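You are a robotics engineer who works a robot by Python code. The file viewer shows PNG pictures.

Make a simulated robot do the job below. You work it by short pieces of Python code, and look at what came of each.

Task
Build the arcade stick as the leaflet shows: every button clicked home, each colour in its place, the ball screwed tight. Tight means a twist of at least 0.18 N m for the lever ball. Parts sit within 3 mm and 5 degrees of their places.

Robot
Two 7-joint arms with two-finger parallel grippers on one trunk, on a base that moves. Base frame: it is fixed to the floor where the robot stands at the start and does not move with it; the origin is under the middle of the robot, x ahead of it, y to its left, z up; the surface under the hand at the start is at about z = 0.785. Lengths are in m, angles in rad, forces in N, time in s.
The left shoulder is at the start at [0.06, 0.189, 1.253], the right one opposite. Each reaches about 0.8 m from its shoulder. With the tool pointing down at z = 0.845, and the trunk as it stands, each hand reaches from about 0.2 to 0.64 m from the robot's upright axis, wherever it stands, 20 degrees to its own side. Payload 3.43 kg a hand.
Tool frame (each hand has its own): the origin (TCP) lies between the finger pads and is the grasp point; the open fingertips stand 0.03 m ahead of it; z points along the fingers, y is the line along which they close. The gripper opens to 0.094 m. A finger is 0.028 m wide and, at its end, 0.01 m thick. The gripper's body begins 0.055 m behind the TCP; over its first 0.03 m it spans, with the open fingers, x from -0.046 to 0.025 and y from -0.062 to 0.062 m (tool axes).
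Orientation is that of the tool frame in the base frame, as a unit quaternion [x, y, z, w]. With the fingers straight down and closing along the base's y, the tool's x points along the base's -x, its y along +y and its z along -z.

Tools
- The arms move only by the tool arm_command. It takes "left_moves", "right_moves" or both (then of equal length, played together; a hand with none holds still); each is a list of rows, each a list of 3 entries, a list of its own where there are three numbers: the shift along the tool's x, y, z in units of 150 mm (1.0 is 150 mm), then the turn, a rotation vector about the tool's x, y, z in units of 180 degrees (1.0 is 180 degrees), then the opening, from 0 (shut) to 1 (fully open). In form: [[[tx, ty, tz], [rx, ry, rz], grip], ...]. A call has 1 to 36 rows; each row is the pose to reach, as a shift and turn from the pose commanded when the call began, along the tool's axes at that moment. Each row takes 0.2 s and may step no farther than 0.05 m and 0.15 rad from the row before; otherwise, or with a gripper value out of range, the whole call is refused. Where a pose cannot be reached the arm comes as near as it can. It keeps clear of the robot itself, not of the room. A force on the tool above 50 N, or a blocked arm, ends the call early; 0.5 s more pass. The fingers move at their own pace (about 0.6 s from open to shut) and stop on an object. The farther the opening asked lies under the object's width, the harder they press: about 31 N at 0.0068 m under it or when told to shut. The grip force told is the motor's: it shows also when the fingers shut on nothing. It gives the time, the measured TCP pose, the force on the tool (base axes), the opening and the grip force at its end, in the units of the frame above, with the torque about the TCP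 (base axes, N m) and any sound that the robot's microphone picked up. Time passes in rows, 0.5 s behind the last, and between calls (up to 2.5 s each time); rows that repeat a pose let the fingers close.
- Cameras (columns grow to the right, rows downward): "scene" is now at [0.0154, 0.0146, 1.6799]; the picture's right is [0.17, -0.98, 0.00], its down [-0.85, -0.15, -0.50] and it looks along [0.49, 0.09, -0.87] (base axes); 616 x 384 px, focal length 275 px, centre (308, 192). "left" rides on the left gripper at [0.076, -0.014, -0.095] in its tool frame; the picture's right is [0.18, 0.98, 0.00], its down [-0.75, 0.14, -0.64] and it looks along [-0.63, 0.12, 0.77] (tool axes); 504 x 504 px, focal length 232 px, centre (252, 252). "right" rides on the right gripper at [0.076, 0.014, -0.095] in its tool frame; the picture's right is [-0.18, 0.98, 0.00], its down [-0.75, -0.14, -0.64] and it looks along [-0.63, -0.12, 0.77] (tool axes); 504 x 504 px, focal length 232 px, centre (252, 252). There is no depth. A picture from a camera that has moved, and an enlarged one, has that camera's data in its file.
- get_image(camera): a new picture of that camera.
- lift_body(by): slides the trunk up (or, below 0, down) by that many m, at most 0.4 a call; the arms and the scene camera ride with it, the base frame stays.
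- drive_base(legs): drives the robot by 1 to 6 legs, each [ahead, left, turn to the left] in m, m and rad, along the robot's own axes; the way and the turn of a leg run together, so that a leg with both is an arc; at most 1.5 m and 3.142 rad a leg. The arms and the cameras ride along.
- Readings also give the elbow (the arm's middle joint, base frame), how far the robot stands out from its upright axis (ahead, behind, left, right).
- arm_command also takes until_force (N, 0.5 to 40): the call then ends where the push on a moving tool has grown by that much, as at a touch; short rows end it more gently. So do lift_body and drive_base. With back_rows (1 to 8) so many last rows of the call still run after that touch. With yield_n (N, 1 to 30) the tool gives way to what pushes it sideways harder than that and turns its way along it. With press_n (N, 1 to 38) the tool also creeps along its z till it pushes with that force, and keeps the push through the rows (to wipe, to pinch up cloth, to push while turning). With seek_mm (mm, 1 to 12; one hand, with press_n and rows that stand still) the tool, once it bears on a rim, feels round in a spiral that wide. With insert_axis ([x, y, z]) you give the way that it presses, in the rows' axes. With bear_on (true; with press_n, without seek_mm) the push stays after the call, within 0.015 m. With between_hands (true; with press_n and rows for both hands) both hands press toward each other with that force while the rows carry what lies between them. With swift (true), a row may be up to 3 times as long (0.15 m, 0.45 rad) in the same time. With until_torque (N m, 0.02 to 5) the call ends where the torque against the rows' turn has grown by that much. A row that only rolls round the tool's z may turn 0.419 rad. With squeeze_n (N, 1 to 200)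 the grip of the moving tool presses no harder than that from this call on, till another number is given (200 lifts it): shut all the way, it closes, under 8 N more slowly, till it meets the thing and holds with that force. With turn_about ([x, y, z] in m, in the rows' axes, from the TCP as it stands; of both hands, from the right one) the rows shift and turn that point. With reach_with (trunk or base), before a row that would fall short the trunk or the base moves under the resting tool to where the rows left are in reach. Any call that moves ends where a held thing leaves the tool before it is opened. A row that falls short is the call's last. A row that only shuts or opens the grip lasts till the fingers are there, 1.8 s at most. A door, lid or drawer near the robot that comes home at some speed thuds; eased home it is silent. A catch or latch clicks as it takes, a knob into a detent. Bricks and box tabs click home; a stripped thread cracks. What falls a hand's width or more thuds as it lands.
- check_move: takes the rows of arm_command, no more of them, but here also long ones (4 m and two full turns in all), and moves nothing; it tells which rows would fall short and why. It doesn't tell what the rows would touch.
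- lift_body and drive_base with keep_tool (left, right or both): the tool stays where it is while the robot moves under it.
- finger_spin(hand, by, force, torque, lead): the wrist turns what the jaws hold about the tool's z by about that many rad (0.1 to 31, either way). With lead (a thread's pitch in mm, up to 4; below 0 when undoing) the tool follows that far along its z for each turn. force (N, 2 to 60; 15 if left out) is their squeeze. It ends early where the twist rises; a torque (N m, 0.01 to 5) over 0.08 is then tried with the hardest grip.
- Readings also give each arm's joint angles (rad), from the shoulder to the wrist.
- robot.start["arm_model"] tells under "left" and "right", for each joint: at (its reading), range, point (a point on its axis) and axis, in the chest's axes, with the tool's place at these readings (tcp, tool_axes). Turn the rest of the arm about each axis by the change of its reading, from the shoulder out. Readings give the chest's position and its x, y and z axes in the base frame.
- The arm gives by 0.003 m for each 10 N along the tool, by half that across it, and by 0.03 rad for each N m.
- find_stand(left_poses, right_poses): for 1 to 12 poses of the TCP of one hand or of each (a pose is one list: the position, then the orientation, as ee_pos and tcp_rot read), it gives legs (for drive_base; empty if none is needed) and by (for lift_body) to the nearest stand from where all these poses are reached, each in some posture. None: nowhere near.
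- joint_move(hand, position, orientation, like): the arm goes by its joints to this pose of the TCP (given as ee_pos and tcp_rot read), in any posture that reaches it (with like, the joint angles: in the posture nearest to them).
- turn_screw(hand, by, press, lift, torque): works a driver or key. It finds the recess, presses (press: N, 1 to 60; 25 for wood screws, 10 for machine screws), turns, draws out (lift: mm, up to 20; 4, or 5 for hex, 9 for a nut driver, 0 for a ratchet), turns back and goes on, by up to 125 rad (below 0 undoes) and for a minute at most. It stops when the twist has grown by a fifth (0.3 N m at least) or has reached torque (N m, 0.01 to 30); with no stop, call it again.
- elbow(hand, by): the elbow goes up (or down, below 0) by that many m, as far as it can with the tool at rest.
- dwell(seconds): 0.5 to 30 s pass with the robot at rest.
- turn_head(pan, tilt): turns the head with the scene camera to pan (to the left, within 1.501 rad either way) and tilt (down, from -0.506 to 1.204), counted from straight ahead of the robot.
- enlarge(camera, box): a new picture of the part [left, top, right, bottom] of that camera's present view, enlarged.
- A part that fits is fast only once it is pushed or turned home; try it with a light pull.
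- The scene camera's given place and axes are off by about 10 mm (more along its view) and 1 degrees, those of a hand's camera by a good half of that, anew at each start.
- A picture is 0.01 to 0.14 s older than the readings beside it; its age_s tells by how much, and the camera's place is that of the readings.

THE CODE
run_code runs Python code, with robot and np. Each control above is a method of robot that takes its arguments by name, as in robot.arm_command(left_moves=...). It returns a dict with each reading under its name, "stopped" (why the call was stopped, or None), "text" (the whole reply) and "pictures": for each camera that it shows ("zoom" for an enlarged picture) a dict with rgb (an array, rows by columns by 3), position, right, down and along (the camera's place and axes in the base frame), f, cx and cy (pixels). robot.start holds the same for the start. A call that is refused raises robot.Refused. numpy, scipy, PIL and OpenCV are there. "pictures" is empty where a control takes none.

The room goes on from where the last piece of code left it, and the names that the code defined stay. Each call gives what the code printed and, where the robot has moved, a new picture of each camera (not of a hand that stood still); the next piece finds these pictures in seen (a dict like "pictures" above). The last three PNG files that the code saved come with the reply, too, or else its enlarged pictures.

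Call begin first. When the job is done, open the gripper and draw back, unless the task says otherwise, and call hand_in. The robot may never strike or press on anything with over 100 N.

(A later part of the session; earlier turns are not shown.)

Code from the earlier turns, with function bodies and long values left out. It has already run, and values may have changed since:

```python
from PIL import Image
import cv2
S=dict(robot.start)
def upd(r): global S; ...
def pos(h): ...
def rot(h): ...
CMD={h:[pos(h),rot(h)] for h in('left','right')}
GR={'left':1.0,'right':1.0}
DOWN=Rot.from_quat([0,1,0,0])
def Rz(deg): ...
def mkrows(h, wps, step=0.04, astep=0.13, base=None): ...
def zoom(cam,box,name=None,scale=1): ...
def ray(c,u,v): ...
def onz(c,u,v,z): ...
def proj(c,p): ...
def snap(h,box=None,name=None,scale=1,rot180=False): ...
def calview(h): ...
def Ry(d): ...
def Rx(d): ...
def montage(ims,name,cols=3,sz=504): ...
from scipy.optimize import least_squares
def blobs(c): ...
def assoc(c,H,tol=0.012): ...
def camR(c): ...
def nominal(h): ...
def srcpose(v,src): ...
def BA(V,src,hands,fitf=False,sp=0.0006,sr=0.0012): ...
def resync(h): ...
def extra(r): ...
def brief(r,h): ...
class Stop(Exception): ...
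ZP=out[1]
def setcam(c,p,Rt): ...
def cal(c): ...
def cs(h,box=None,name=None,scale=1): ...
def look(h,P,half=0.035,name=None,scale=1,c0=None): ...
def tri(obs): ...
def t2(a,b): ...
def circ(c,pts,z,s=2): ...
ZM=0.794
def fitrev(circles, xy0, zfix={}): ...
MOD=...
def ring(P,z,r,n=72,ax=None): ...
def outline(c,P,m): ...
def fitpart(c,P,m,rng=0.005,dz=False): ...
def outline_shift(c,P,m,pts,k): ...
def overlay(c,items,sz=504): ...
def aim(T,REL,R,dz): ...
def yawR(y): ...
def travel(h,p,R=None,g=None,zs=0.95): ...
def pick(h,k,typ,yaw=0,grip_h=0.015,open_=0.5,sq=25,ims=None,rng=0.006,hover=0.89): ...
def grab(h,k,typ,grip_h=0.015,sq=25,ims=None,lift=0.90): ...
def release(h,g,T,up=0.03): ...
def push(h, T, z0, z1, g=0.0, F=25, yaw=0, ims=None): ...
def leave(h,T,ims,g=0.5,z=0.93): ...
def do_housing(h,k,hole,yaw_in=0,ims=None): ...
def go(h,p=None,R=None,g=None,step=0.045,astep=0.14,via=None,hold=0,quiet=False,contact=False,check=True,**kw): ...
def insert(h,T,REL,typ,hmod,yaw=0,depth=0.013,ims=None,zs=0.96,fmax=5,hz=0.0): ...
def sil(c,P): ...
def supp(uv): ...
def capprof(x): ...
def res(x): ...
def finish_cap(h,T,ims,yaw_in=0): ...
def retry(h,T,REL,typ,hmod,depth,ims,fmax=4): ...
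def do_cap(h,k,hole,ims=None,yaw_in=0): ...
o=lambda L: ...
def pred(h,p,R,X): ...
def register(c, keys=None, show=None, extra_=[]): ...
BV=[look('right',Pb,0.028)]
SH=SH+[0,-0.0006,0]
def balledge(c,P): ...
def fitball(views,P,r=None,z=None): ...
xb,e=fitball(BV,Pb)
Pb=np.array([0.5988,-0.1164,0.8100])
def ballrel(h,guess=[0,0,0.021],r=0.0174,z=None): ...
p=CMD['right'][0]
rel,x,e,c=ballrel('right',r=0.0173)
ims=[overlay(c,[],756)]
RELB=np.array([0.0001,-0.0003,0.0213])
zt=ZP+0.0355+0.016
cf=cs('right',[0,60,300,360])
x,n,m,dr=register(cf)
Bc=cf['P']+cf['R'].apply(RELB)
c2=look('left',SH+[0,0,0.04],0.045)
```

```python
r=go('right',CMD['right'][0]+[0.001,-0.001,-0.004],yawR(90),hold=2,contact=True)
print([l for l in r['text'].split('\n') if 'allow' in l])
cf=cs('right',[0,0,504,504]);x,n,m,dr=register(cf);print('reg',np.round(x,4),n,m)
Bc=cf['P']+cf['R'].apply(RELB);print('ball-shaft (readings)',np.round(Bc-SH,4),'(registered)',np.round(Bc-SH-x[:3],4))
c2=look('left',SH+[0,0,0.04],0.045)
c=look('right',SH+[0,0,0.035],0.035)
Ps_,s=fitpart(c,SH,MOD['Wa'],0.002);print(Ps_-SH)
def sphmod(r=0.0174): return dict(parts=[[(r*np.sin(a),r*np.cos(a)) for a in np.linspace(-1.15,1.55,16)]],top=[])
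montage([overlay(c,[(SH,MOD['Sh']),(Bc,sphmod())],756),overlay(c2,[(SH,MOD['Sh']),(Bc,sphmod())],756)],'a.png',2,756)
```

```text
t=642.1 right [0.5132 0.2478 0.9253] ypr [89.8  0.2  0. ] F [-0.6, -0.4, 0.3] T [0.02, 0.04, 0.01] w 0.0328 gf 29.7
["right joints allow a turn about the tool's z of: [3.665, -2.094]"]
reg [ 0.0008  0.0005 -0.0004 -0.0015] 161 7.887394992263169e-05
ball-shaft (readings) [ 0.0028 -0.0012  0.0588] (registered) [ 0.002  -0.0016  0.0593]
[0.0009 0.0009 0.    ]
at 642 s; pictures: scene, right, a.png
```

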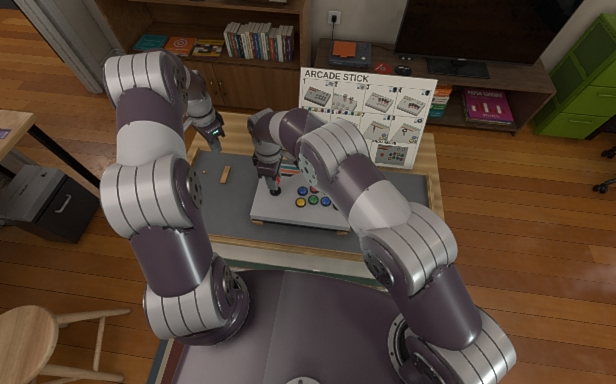

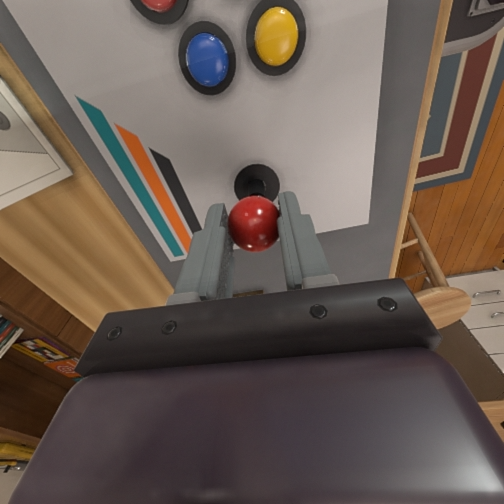

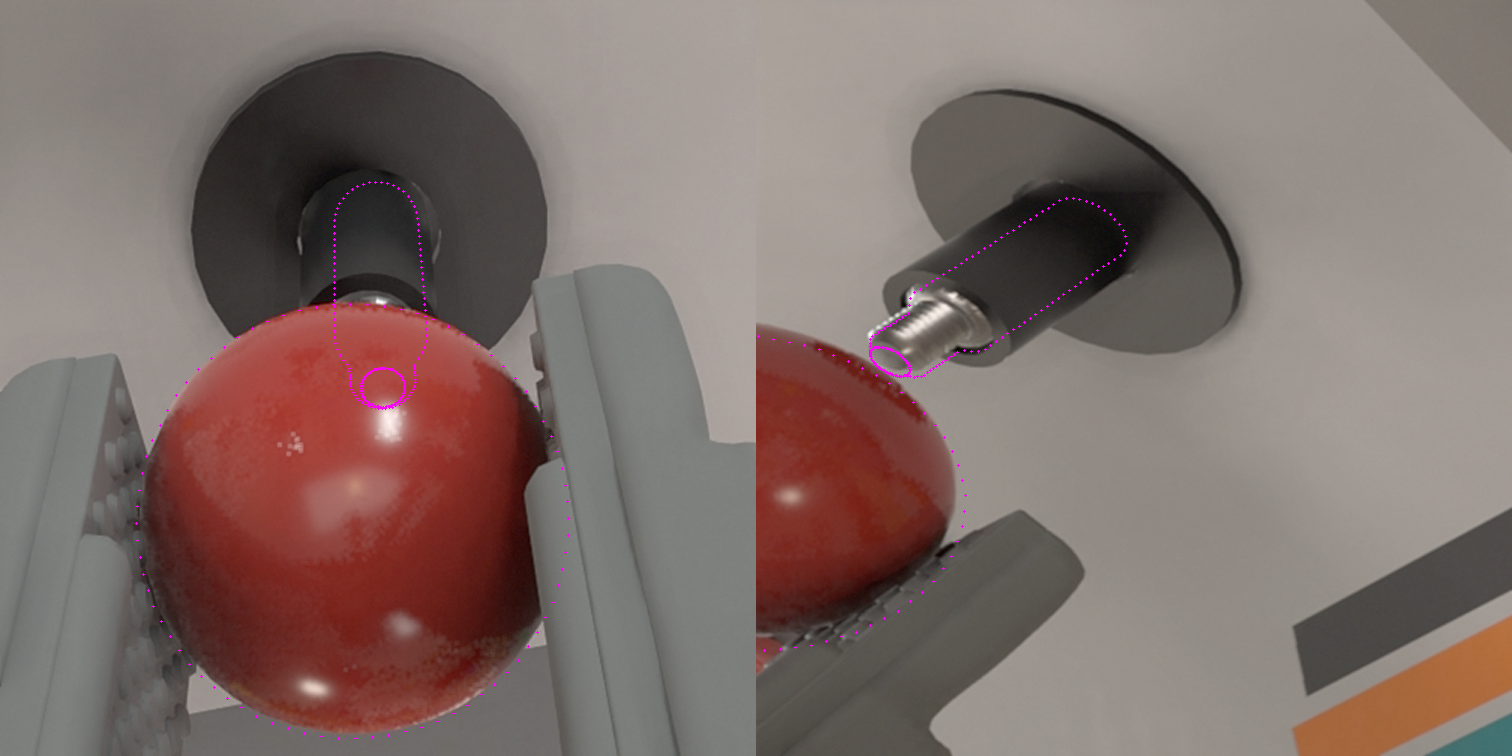

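```python
def balloff():
    cf=cs('right',[0,0,504,504]);x,n,m,dr=register(cf)
    Bc=cf['P']+cf['R'].apply(RELB)
    c=look('right',SH+[0,0,0.035],0.035);Pw_,s=fitpart(c,SH,MOD['Wa'],0.002)
    a=Bc-SH;b=Bc-SH-x[:3];w=Bc-(Pw_-[0.0002,0.0003,0])
    print('ball-shaft readings',np.round(a,4),'registered',np.round(b,4),n,'washer',np.round(w,4))
    return (0.2*a+0.5*b+0.3*w),c,Bc
go('right',CMD['right'][0]+[-0.0018,0.0015,-0.002],hold=2,contact=True)
e,c,Bc=balloff()
if np.linalg.norm(e[:2])>0.0005:
    go('right',CMD['right'][0]-np.r_[e[:2],0]*0.8,hold=2,contact=True);e,c,Bc=balloff()
r=go('right',CMD['right'][0]+[0,0,-0.018],step=0.0008,until_force=3,contact=True)
e,c,Bc=balloff()
c2=look('left',SH+[0,0,0.04],0.045)
montage([overlay(c,[(SH,MOD['Sh']),(Bc,sphmod())],756),overlay(c2,[(SH,MOD['Sh']),(Bc,sphmod())],756)],'a.png',2,756)
```

```text
t=643.1 right [0.51   0.2485 0.9242] ypr [89.7  0.2  0. ] F [0.2, 0.0, 0.2] T [-0.03, 0.02, 0.01] w 0.0328 gf 30.2
ball-shaft readings [-0.0003 -0.0007  0.0566] registered [-0.001  -0.0004  0.0569] 153 washer [-0.0008 -0.0008  0.0566]
t=643.8 right [0.5111 0.2496 0.9238] ypr [89.7  0.2  0. ] F [-0.7, 0.2, 0.5] T [0.0, 0.03, 0.04] w 0.0328 gf 29.7
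ball-shaft readings [0.0014 0.0004 0.0573] registered [0.0003 0.0006 0.0576] 150 washer [0.0004 0.0003 0.0573]
t=646.6 right [0.5103 0.25   0.9189] ypr [89.7  0.2  0. ] F [-1.5, 0.0, 0.4] T [0.03, 0.0, 0.0] w 0.0328 gf 30.1
  >> stopped in row 11 (right hand): the force on the tool changed by as much as was asked; the commanded pose now lies on the row's line, as far along as the tool got
ball-shaft readings [0.0002 0.001  0.0518] registered [-0.0003  0.0008  0.0519] 144 washer [-0.0002  0.0006  0.0518]
at 647 s; pictures: scene, right, a.png
```

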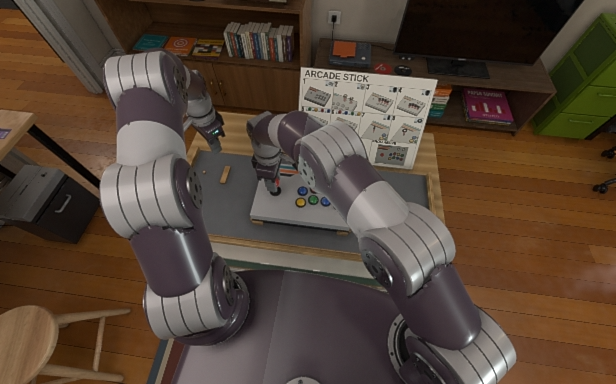

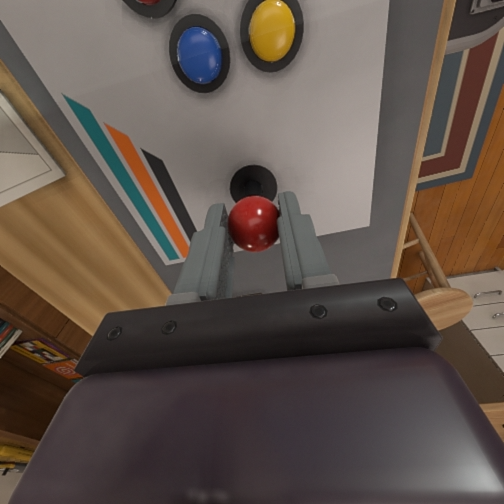

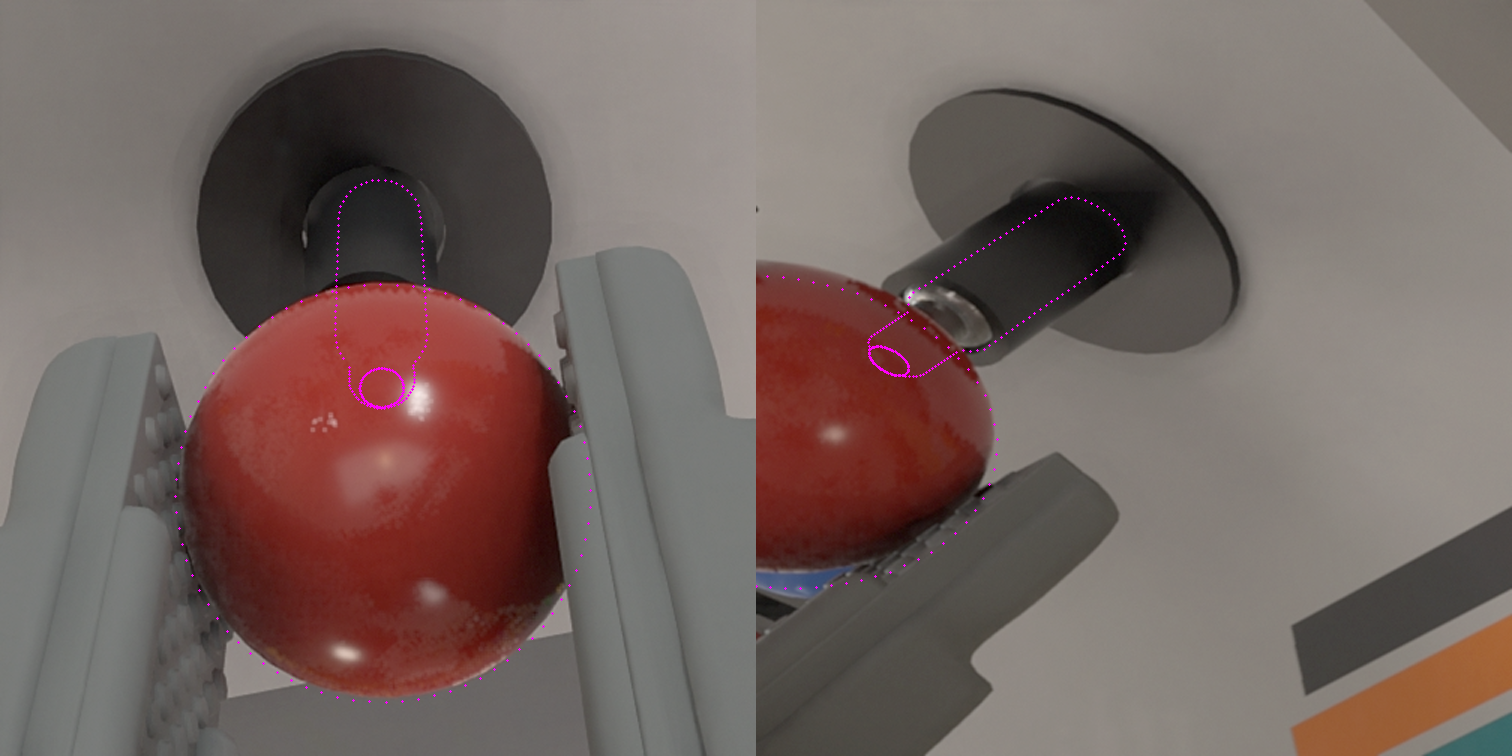

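```python
go('left',[0.56,0.48,0.98],yawR(-35),hold=1)
r=go('right',hold=9,press_n=6,seek_mm=2)
e,c,Bc=balloff()
c2=look('left',SH+[0,0,0.04],0.045)
montage([overlay(c,[(SH,MOD['Sh']),(Bc,sphmod())],756),overlay(c2,[(SH,MOD['Sh']),(Bc,sphmod())],756)],'a.png',2,756)
```

```text
t=647.5 left [0.5609 0.4795 0.9791] ypr [-35.3   0.1   0.1] F [-0.4, -0.4, 0.8] T [-0.04, 0.0, 0.01] w 0.0 gf 17.1
t=664.7 right [0.5118 0.2483 0.9125] ypr [90.3 -0.2 -0.1] F [3.5, -4.2, 10.0] T [-0.11, 0.31, -0.01] w 0.0328 gf 29.6
  >> the right tool went since the first touch: [-0.0001, 0.0, -0.0001]
ball-shaft readings [ 0.0018 -0.0003  0.0457] registered [ 0.0001 -0.0003  0.0457] 145 washer [ 0.0001 -0.0006  0.0457]
at 665 s; pictures: scene, right, left, a.png
```

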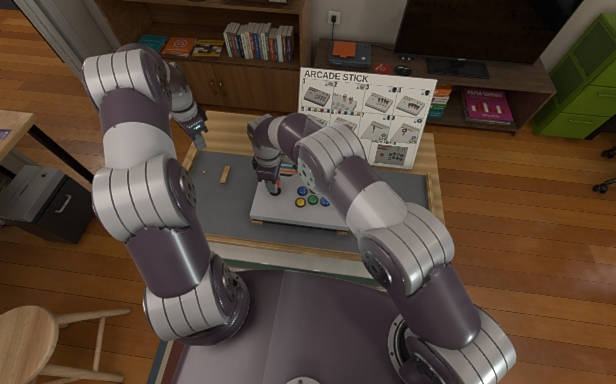

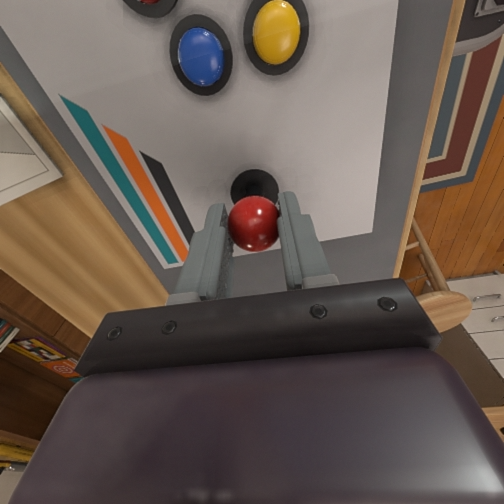

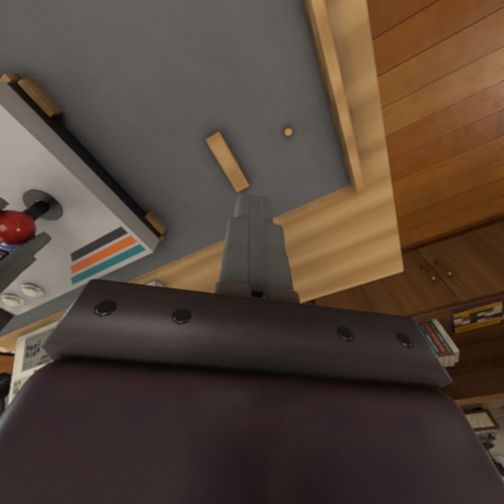

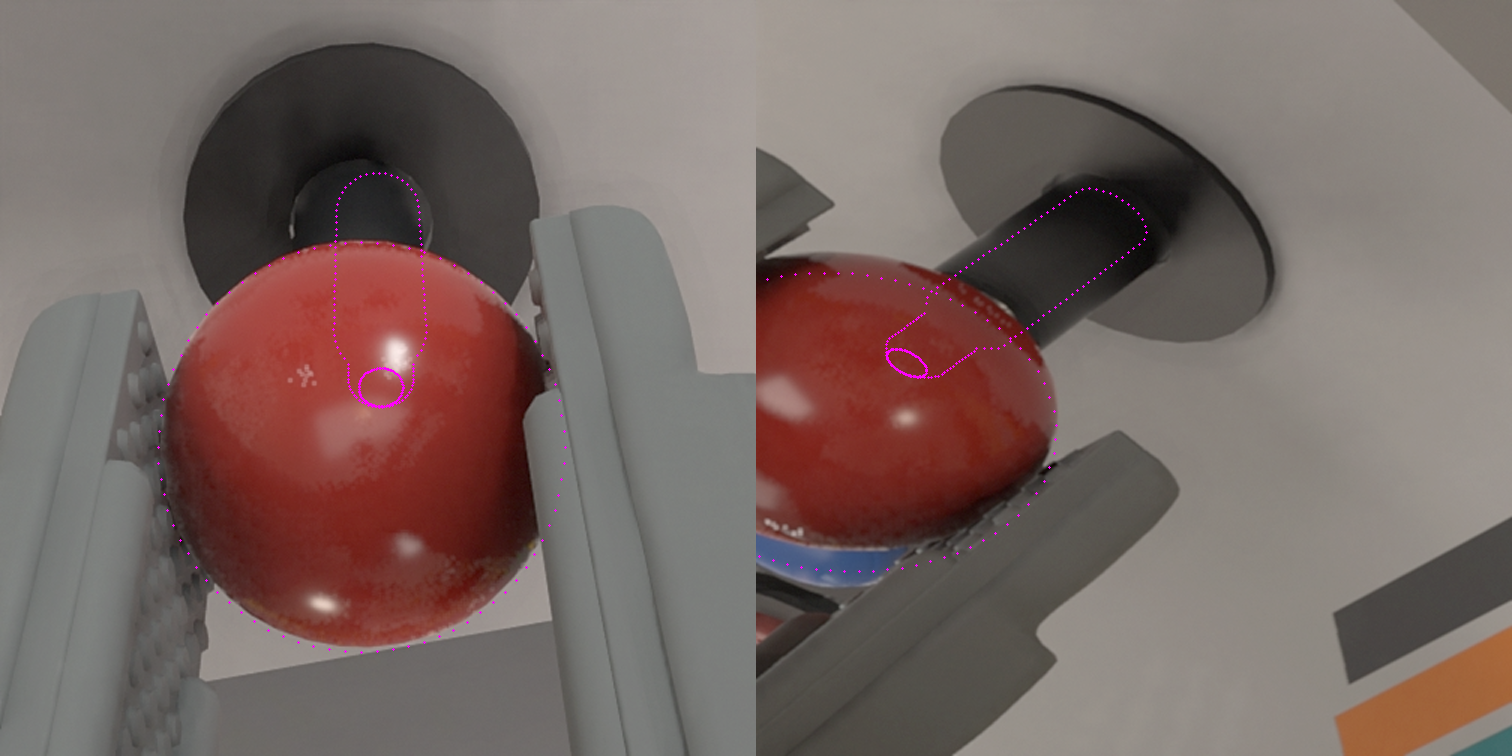

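```python
def rel_rows(h,rows,**kw):
    r=upd(robot.arm_command(**{h+'_moves':rows},**kw));brief(r,h);extra(r)
    CMD[h]=[pos(h),rot(h)];return r
def nudge(h,d,hold=2):
    v=rot(h).inv().apply(d)/0.15
    return rel_rows(h,[[list(map(float,v)),[0,0,0],GR[h]]]*(1+hold))
r=nudge('right',[0.0005,-0.0006,0.0012],hold=4)
n=14
rows=[[[0,0,0],[0,0,0.24*(i+1)/np.pi],0.0] for i in range(n)]
print(robot.check_move(right_moves=rows)['text'])
r=rel_rows('right',rows,press_n=4,until_torque=0.15)
print([l for l in r['text'].split('\n') if 'allow' in l])
c=look('right',SH+[0,0,0.035],0.035);print(c['P']+c['R'].apply(RELB)-SH)
c2=look('left',SH+[0,0,0.04],0.045)
montage([overlay(c,[],756),overlay(c2,[],756)],'a.png',2,756)
```

```text
t=665.8 right [0.5117 0.2484 0.9125] ypr [90.3 -0.4 -0.1] F [3.2, -4.4, 7.2] T [-0.15, 0.18, -0.01] w 0.0328 gf 29.5
every row is in reach
t=669.1 right [0.5106 0.2498 0.9122] ypr [-1.019e+02 -3.000e-01  1.000e-01] F [2.5, -0.4, 5.9] T [0.05, 0.24, 0.05] w 0.0328 gf 30.2
["right joints allow a turn about the tool's z of: [0.349, -5.585]"]
[0.00094785 0.00138925 0.04491848]
at 669 s; pictures: scene, right, a.png
```

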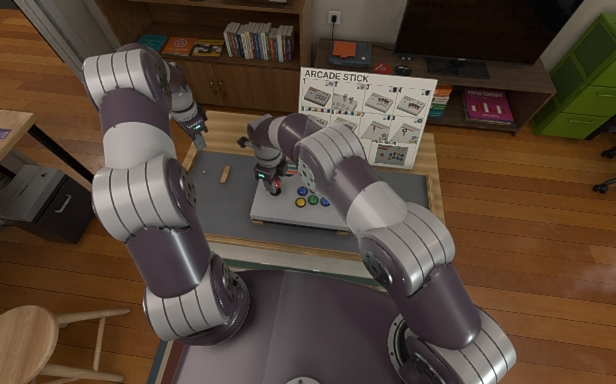

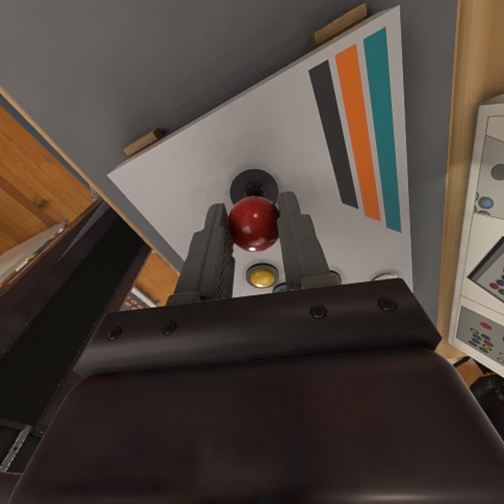

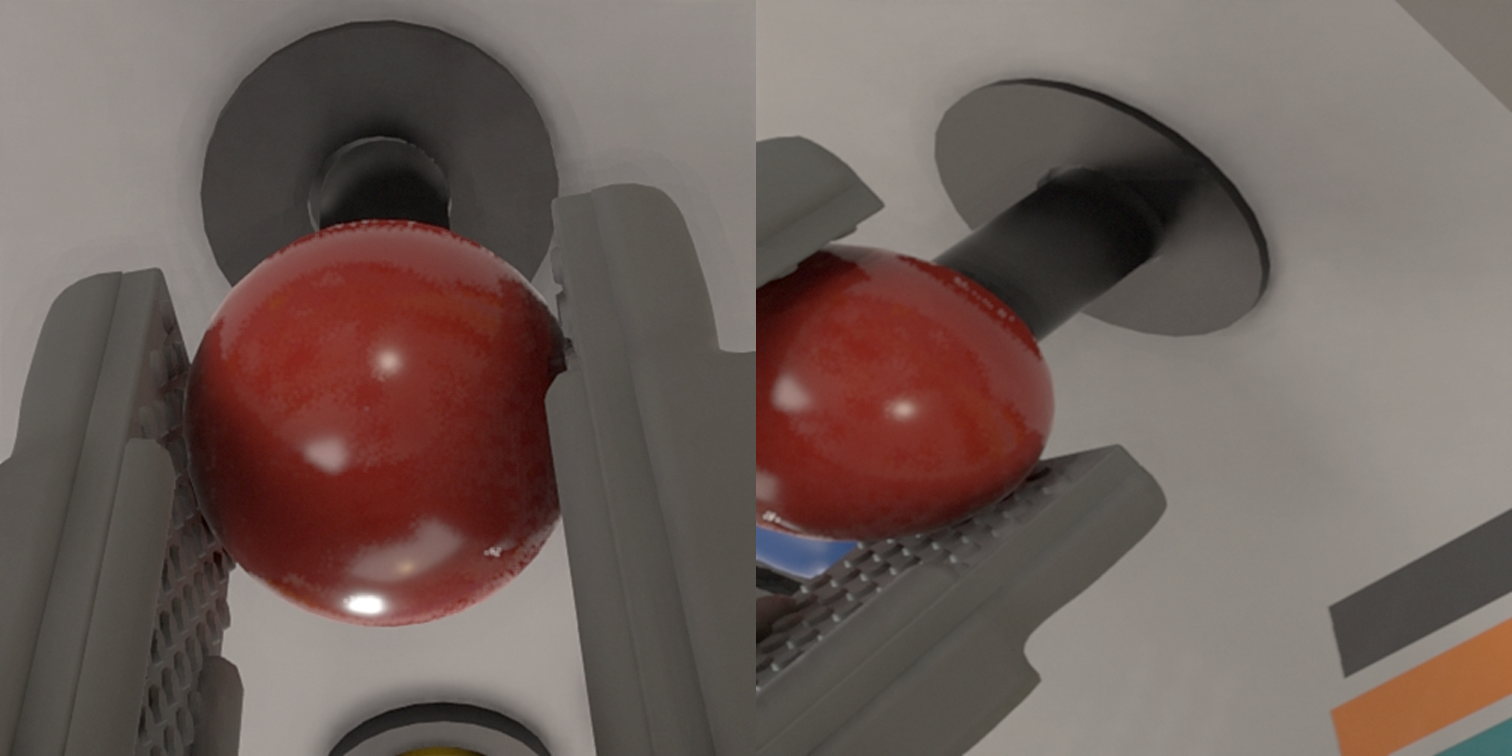

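```python
GR['right']=0.5
r=nudge('right',[0,0,0.001],hold=3)
resync('right')
go('right',[SH[0]+0.0005,SH[1]+0.0005,0.9125],yawR(0),hold=3)
def ballheight():
    cf=cs('right',[0,60,300,360]);x,n,m,dr=register(cf)
    rel,xb,e,c=ballrel('right',r=0.0173)
    # ball on the shaft's axis: intersect the ray to its centre with that axis
    o=c['position'];d=xb[:3]-o;d/=np.linalg.norm(d);A=SH+x[:3]
    t=((A-o)[:2]@d[:2])/(d[:2]@d[:2]);B=o+t*d
    print('reg',np.round(x,4),n,'| ball by size',np.round(xb[:3]-A,4),'| on axis',np.round(B-A,4),'| tool-axis',np.round(c['P']-A,4))
    return (c['P']-A),c
off,c=ballheight()
if np.linalg.norm(off[:2])>0.0005:
    go('right',CMD['right'][0]-np.r_[off[:2],0]*0.9,hold=3,contact=True);off,c=ballheight()
Image.fromarray(overlay(c,[],756)).save('a.png')
```

```text
t=669.9 right [0.5102 0.2489 0.9106] ypr [-1.018e+02 -6.000e-01 -1.000e-01] F [-0.2, -0.2, 0.2] T [-0.01, -0.01, 0.0] w 0.0475 gf 0.1
t=673.2 right [0.5103 0.249  0.9107] ypr [-0.2  0.1  0. ] F [0.2, 0.2, -0.6] T [0.0, 0.0, 0.0] w 0.0475 gf 0.0
reg [ 0.0005  0.0003 -0.     -0.0003] 564 | ball by size [0.0003 0.0001 0.0438] | on axis [0.     0.0002 0.0441] | tool-axis [-0.0008  0.0006  0.0656]
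t=674.1 right [0.5105 0.2488 0.9111] ypr [-0.2  0.1  0. ] F [0.6, 0.6, -0.3] T [0.02, 0.0, 0.0] w 0.0475 gf 0.2
reg [0.0005 0.0003 0.     0.0005] 565 | ball by size [0.0003 0.0001 0.0437] | on axis [0.     0.0002 0.0442] | tool-axis [-0.0006  0.0004  0.066 ]
at 674 s; pictures: scene, right, a.png
```

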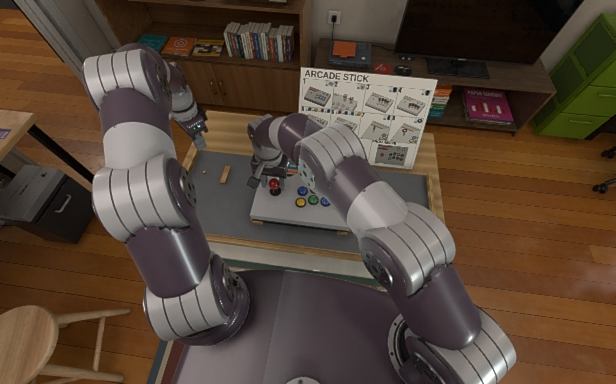

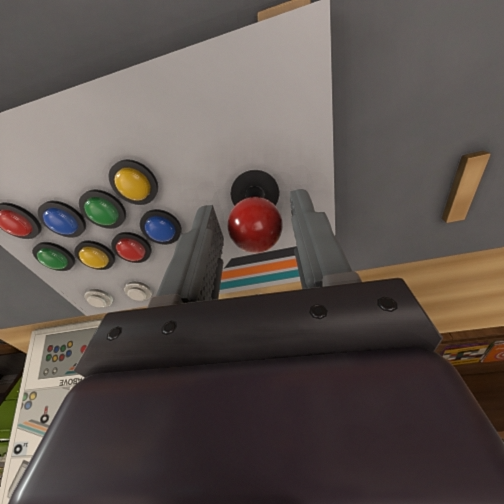

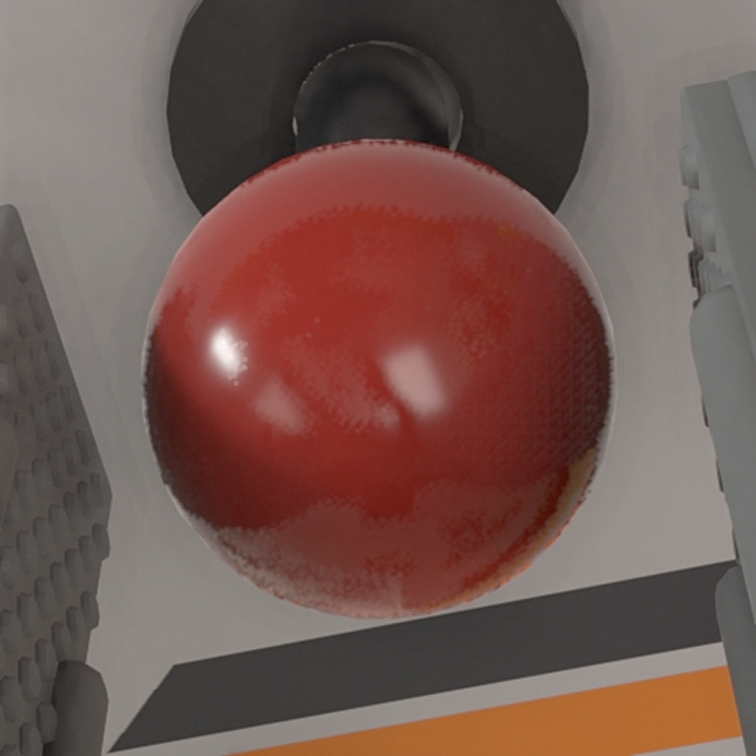

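```python
r=nudge('right',[0.0004,-0.0003,0],hold=1)
r=upd(robot.finger_spin(hand='right',by=6.3,force=15,torque=0.25,lead=1.0));brief(r,'right');extra(r)
resync('right');GR['right']=S['right_width']/0.094
go('right',[CMD['right'][0][0],CMD['right'][0][1],CMD['right'][0][2]],yawR(0),g=0.5,hold=3)
off,c=ballheight()
Image.fromarray(overlay(c,[],756)).save('a.png')
```

```text
t=674.6 right [0.5103 0.2474 0.9108] ypr [-0.3  0.1  0. ] F [0.0, 0.5, -0.2] T [-0.02, 0.0, -0.03] w 0.0475 gf 0.1
t=701.2 right [0.5095 0.2488 0.9108] ypr [-1.3  0.6 -0.2] F [0.1, -0.2, 0.2] T [-0.01, -0.01, 0.03] w 0.0516 gf 0.0
  >> fingers rolled: 6.301 | strokes: 4
t=702.1 right [0.5111 0.2497 0.911 ] ypr [ 0.1 -0.5 -0.1] F [0.0, 0.3, 0.2] T [0.02, 0.0, 0.05] w 0.0465 gf 0.0
reg [0.0007 0.0004 0.0008 0.0011] 550 | ball by size [ 0.0004 -0.0001  0.042 ] | on axis [-0.     -0.      0.0427] | tool-axis [-0.      0.001   0.0647]
at 702 s; pictures: scene, a.png
```

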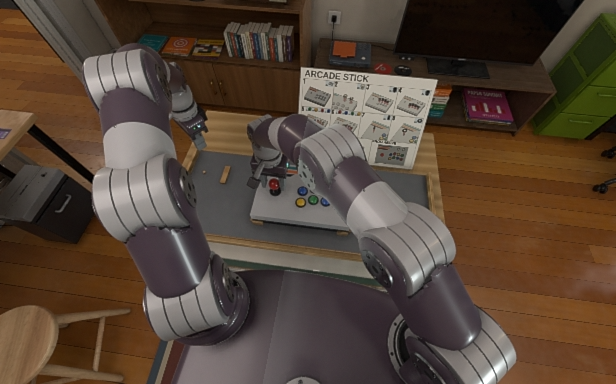

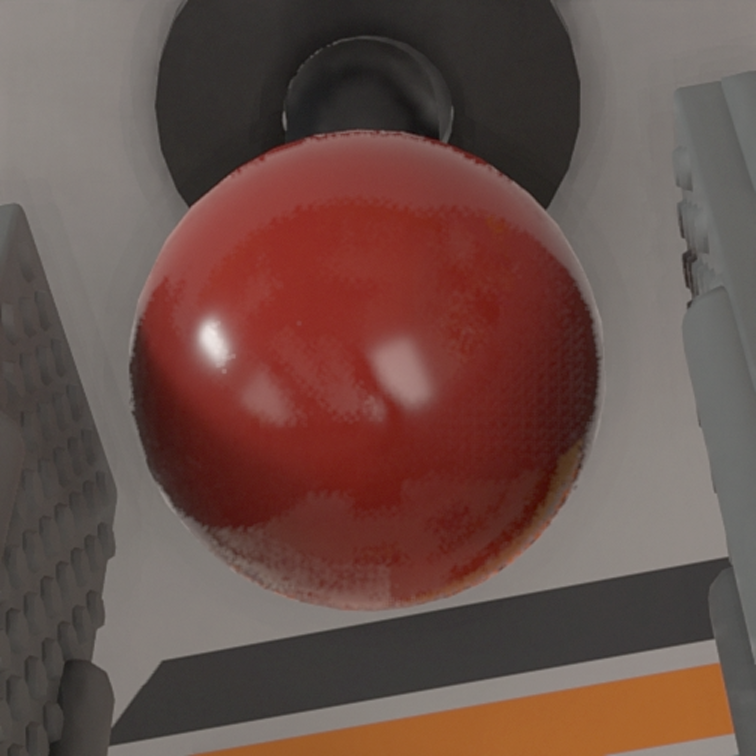

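```python
go('right',CMD['right'][0]+[0,-0.0008,0],yawR(0),hold=2,contact=True)
r=upd(robot.finger_spin(hand='right',by=15,force=15,torque=0.25,lead=1.3));brief(r,'right');extra(r)
resync('right');GR['right']=S['right_width']/0.094
go('right',CMD['right'][0],yawR(0),g=0.5,hold=3)
off,c=ballheight()
Image.fromarray(overlay(c,[],756)).save('a.png')
```

```text
t=702.8 right [0.5099 0.2487 0.9108] ypr [ 0.1 -0.5 -0.1] F [-0.5, 0.5, -0.2] T [-0.01, 0.0, 0.01] w 0.0465 gf 0.1
t=759.5 right [0.5111 0.2501 0.9086] ypr [40.  -0.5 -0.6] F [0.5, 0.2, -0.5] T [0.04, 0.0, 0.01] w 0.0517 gf 0.1
  >> fingers rolled: 14.992 | strokes: 7
t=761.2 right [0.5108 0.2491 0.9084] ypr [-0.1 -0.1  0.3] F [0.3, 0.1, 0.2] T [-0.01, -0.01, -0.01] w 0.0466 gf 0.0
reg [ 0.0005  0.0005 -0.0002  0.002 ] 537 | ball by size [0.0002 0.     0.0402] | on axis [0.     0.0001 0.0406] | tool-axis [-0.0001  0.0002  0.0625]
at 761 s; pictures: scene, a.png
```

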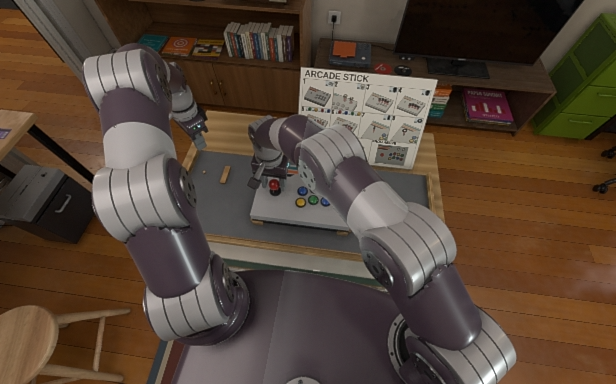

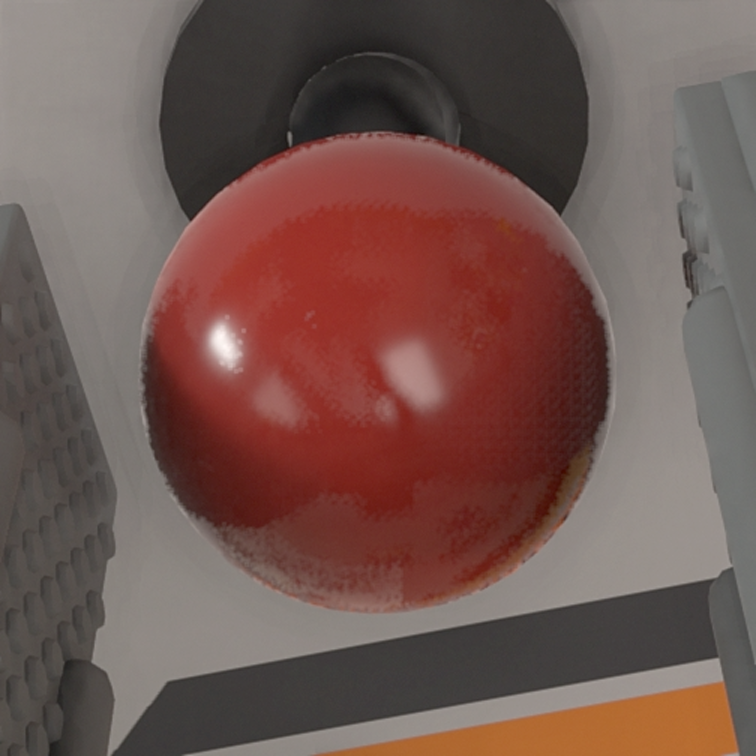

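```python
r=upd(robot.finger_spin(hand='right',by=8,force=15,torque=0.25,lead=1.0));brief(r,'right');extra(r)
resync('right');GR['right']=S['right_width']/0.094
go('right',CMD['right'][0],yawR(0),g=0.5,hold=3)
off,c=ballheight()
c2=look('left',SH+[0,0,0.03],0.045)
montage([overlay(c,[],756),overlay(c2,[],756)],'a.png',2,756)
```

```text
t=775.7 right [0.5113 0.2491 0.9088] ypr [ 4.7  0.2 -0.1] F [0.4, -0.1, 0.1] T [-0.02, -0.01, 0.0] w 0.0509 gf 0.2
  >> fingers rolled: 0.82 | strokes: 2 | stopped: the twist at the wrist rose to the torque asked for
t=776.6 right [0.5116 0.2481 0.9081] ypr [0.  0.  0.3] F [-0.5, 0.5, 0.0] T [-0.01, 0.01, -0.02] w 0.0467 gf 0.0
reg [0.0004 0.0005 0.0003 0.0024] 553 | ball by size [0.0002 0.     0.0402] | on axis [0.     0.0001 0.0405] | tool-axis [ 0.0004 -0.0005  0.0622]
at 777 s; pictures: scene, a.png
```

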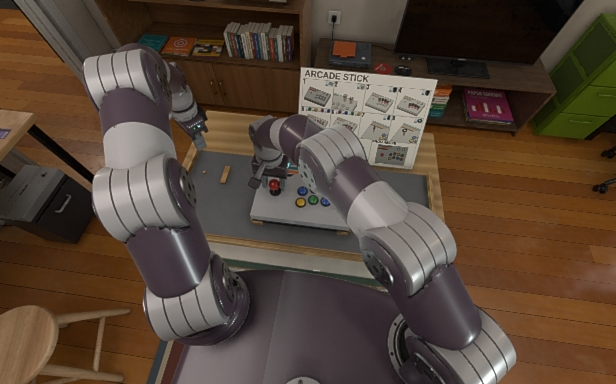

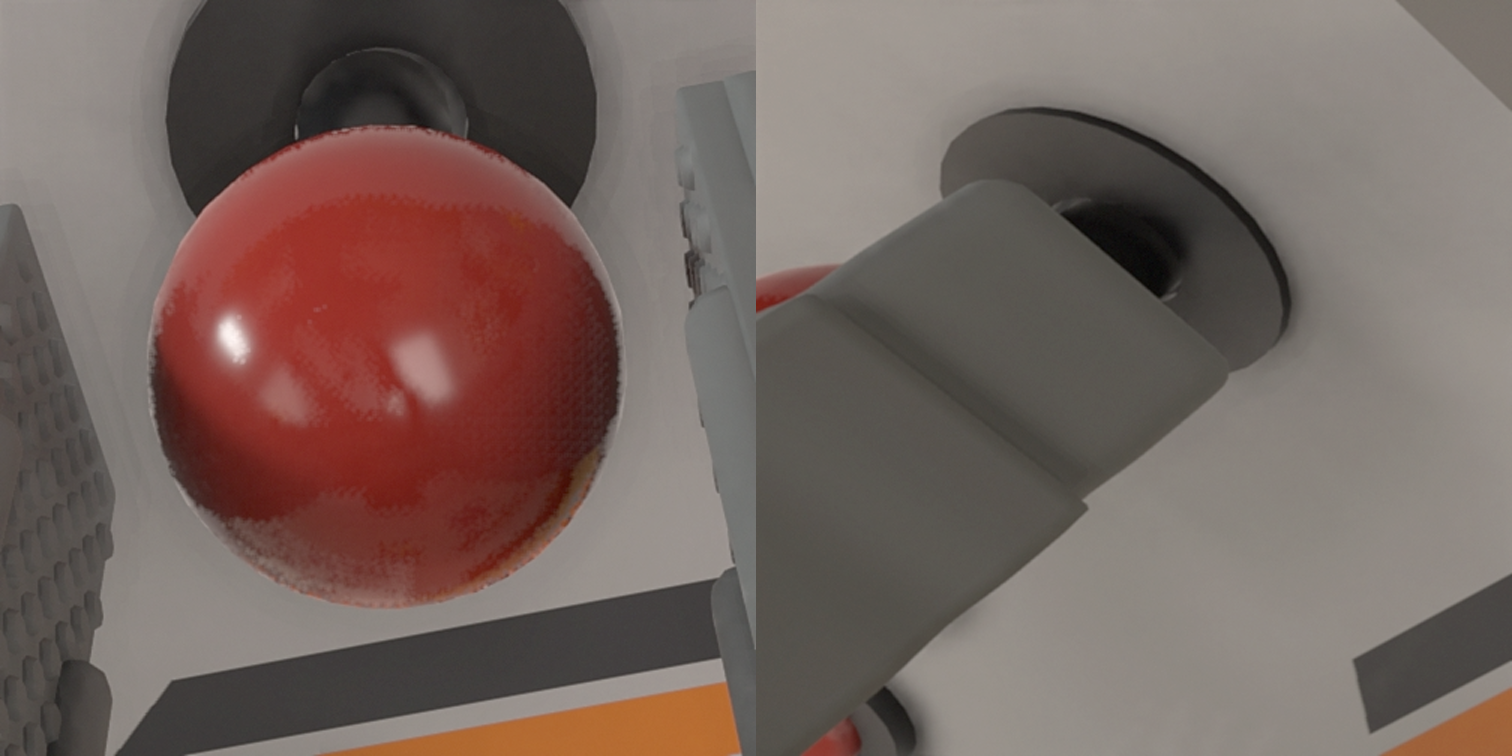

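```python
go('right',CMD['right'][0]+[-0.0002,0.0005,0],yawR(0),hold=2,contact=True,quiet=True)
r=go('right',g=0.0,hold=5,squeeze_n=30,contact=True)
def tz(n=3):
    v=[]
    for i in range(n):
        r=upd(robot.dwell(seconds=0.5));v.append(r['right_wrist_torque'][2])
    return np.mean(v)
t0=tz(4);print('rest',t0)
tot=0;st=0.004
for i in range(30):
    r=upd(robot.arm_command(right_moves=[[[0,0,0],[0,0,st/np.pi],0.0]]*2));extra(r);tot+=st
    t=(tz(2)*2+r['right_wrist_torque'][2])/3
    print(round(tot,3),'Tz',round(t,3),'yaw',round((rot('right')*DOWN.inv()).as_euler('zyx',degrees=True)[0],2),r['right_ft_force'])
    if t>0.225: break
    st=0.004 if (t>0.12 or i<2) else 0.008
print('final',tz(6))
```

```text
t=778.9 right [0.5106 0.2479 0.909 ] ypr [ 0.1 -0.1 -0.2] F [-0.6, -3.4, 1.7] T [0.06, -0.08, 0.02] w 0.0329 gf 31.0
rest 0.06
0.004 Tz 0.09 yaw -0.23 [0.9, -2.2, 0.8]
0.008 Tz 0.12 yaw -0.46 [-0.7, -0.6, -0.2]
0.012 Tz 0.057 yaw -0.57 [2.7, -1.5, 0.9]
0.02 Tz 0.087 yaw -1.15 [1.6, -1.6, 0.0]
0.028 Tz 0.1 yaw -1.49 [2.9, -0.3, 0.4]
0.036 Tz 0.09 yaw -1.83 [1.0, -2.0, 0.7]
0.044 Tz 0.087 yaw -2.29 [-0.4, -4.7, 0.2]
0.052 Tz 0.1 yaw -2.75 [-0.6, -3.4, 1.1]
0.06 Tz 0.097 yaw -3.09 [-0.2, -4.4, 0.0]
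0.068 Tz 0.103 yaw -3.78 [2.5, -4.1, 0.2]
0.076 Tz 0.11 yaw -4.13 [-0.5, -4.4, 0.5]
0.084 Tz 0.13 yaw -4.7 [-1.3, -3.9, -0.3]
0.088 Tz 0.137 yaw -5.04 [-0.7, -4.6, 0.6]
0.092 Tz 0.083 yaw -5.04 [-0.6, -4.3, 0.9]
0.1 Tz 0.107 yaw -5.62 [1.5, -2.5, 1.0]
0.108 Tz 0.113 yaw -6.19 [2.4, -4.5, 0.8]
0.116 Tz 0.1 yaw -6.65 [-1.8, -1.9, 1.8]
0.124 Tz 0.103 yaw -7.22 [0.4, -3.5, 1.4]
0.132 Tz 0.11 yaw -7.34 [2.3, -1.5, 0.6]
0.14 Tz 0.097 yaw -8.02 [3.1, -2.5, 1.6]
0.148 Tz 0.1 yaw -8.49 [2.7, -2.0, 1.6]
0.156 Tz 0.12 yaw -8.95 [2.9, -2.0, 0.0]
0.164 Tz 0.107 yaw -9.18 [4.0, 0.4, 0.1]
0.172 Tz 0.1 yaw -9.64 [2.2, 1.2, -1.1]
0.18 Tz 0.093 yaw -10.21 [1.9, 1.2, 1.6]
0.188 Tz 0.11 yaw -10.67 [3.1, 0.3, 0.9]
0.196 Tz 0.093 yaw -11.14 [3.0, 2.7, 0.4]
0.204 Tz 0.143 yaw -11.71 [1.4, 1.0, -0.3]
0.208 Tz 0.093 yaw -11.71 [2.9, 1.5, 0.5]
0.216 Tz 0.147 yaw -12.29 [-1.1, 0.2, -0.6]
final 0.07166666666666666
at 830 s; pictures: scene, right
```

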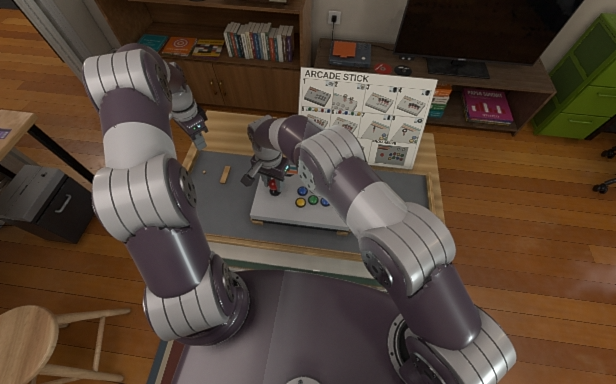

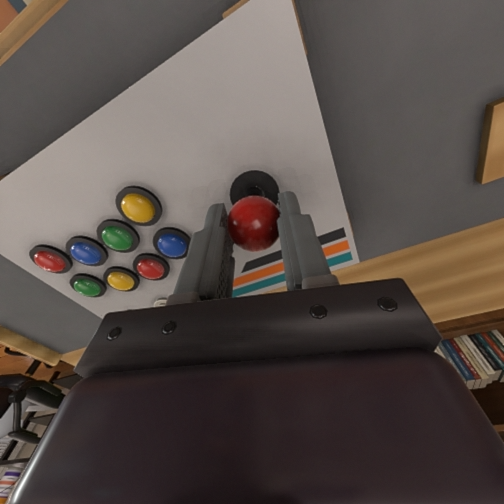

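```python
def yaw_(): return (rot('right')*DOWN.inv()).as_euler('zyx',degrees=True)[0]
t0=tz(3);y0=yaw_();print('rest',t0,y0)
cb0=look('right',SH+[0,0,0.04],0.024)
rows=[[[0,0,0],[0,0,0.006*(i+1)/np.pi],0.0] for i in range(36)]
r=upd(robot.arm_command(right_moves=rows,until_torque=0.18));brief(r,'right');extra(r)
print('turned',np.radians(y0-yaw_()))
print([upd(robot.dwell(seconds=0.5))['right_wrist_torque'][2] for i in range(8)])
cb1=look('right',SH+[0,0,0.04],0.024)
montage([overlay(cb0,[],756),overlay(cb1,[],756)],'a.png',2,756)
```

```text
rest 0.08333333333333333 -12.288103552275397
t=834.1 right [0.5104 0.248  0.9089] ypr [-14.   -0.1   0.1] F [-1.6, -0.3, 0.2] T [0.11, -0.03, -0.03] w 0.0329 gf 30.8
  >> stopped in row 6 (right hand): the torque grew by the amount asked; the commanded pose is now the measured one
turned 0.030268977316933322
[-0.01, 0.01, 0.07, 0.01, 0.04, 0.07, 0.06, 0.05]
at 838 s; pictures: scene, a.png
```

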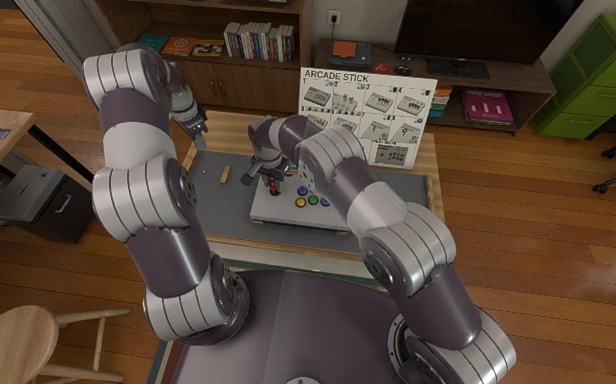

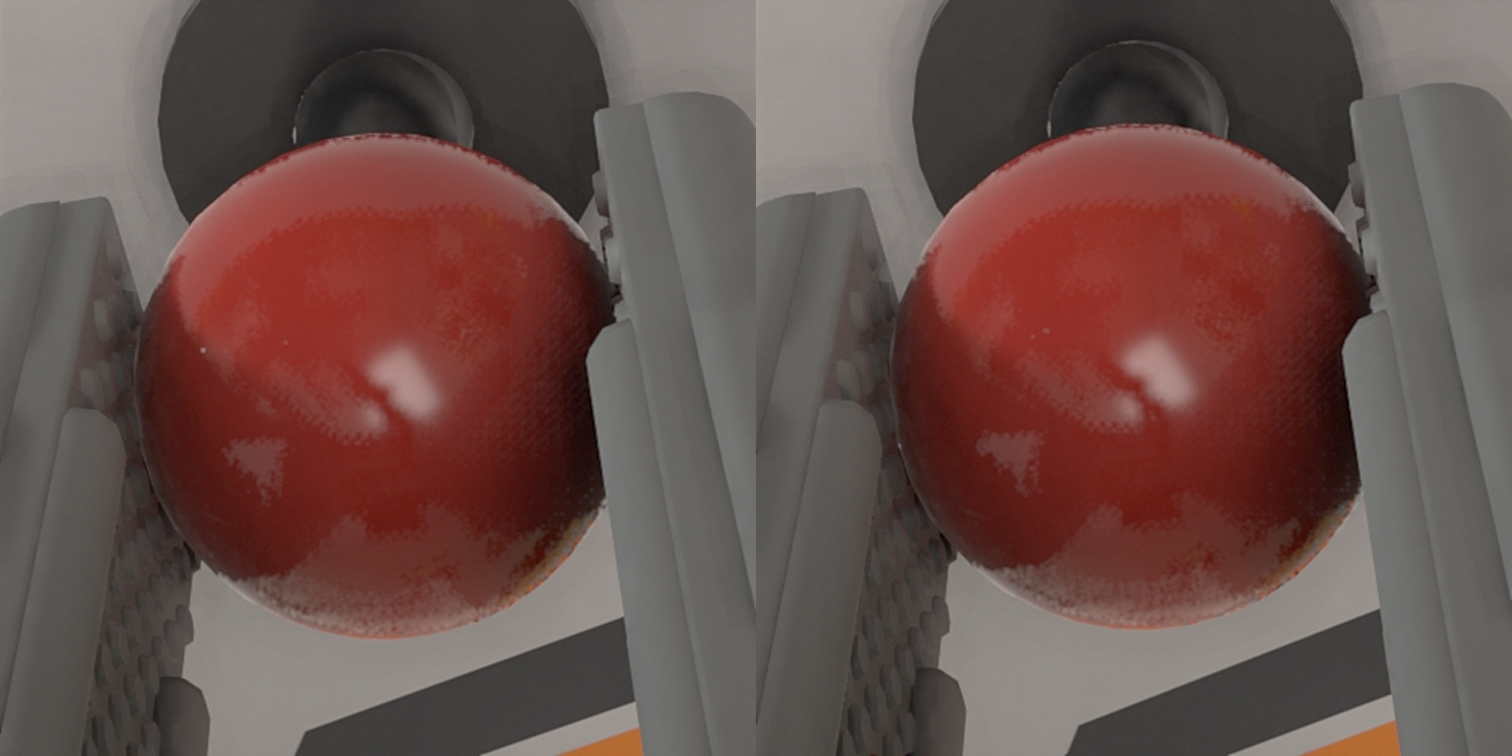

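```python
t0=tz(4);y0=yaw_();print('rest',t0,y0)
rows=[[[0,0,0],[0,0,0.006*(i+1)/np.pi],0.0] for i in range(30)]
r=upd(robot.arm_command(right_moves=rows,until_torque=float(round(0.30-t0,3))));brief(r,'right');extra(r)
print('turned',np.radians(y0-yaw_()))
GR['right']=0.55
r=nudge('right',[0,0,0],hold=3)
resync('right')
```

```text
rest 0.065 -13.894835064846733
t=850.1 right [0.5105 0.248  0.9089] ypr [-23.8  -0.1   0.1] F [0.7, -2.1, -0.2] T [0.1, -0.07, 0.18] w 0.0329 gf 31.0
turned 0.1722740829597281
t=851.3 right [0.5113 0.25   0.9077] ypr [-24.2  -0.1  -0. ] F [0.2, 0.1, -0.5] T [0.0, 0.0, 0.01] w 0.0518 gf 0.1
at 851 s; pictures: scene, right
```

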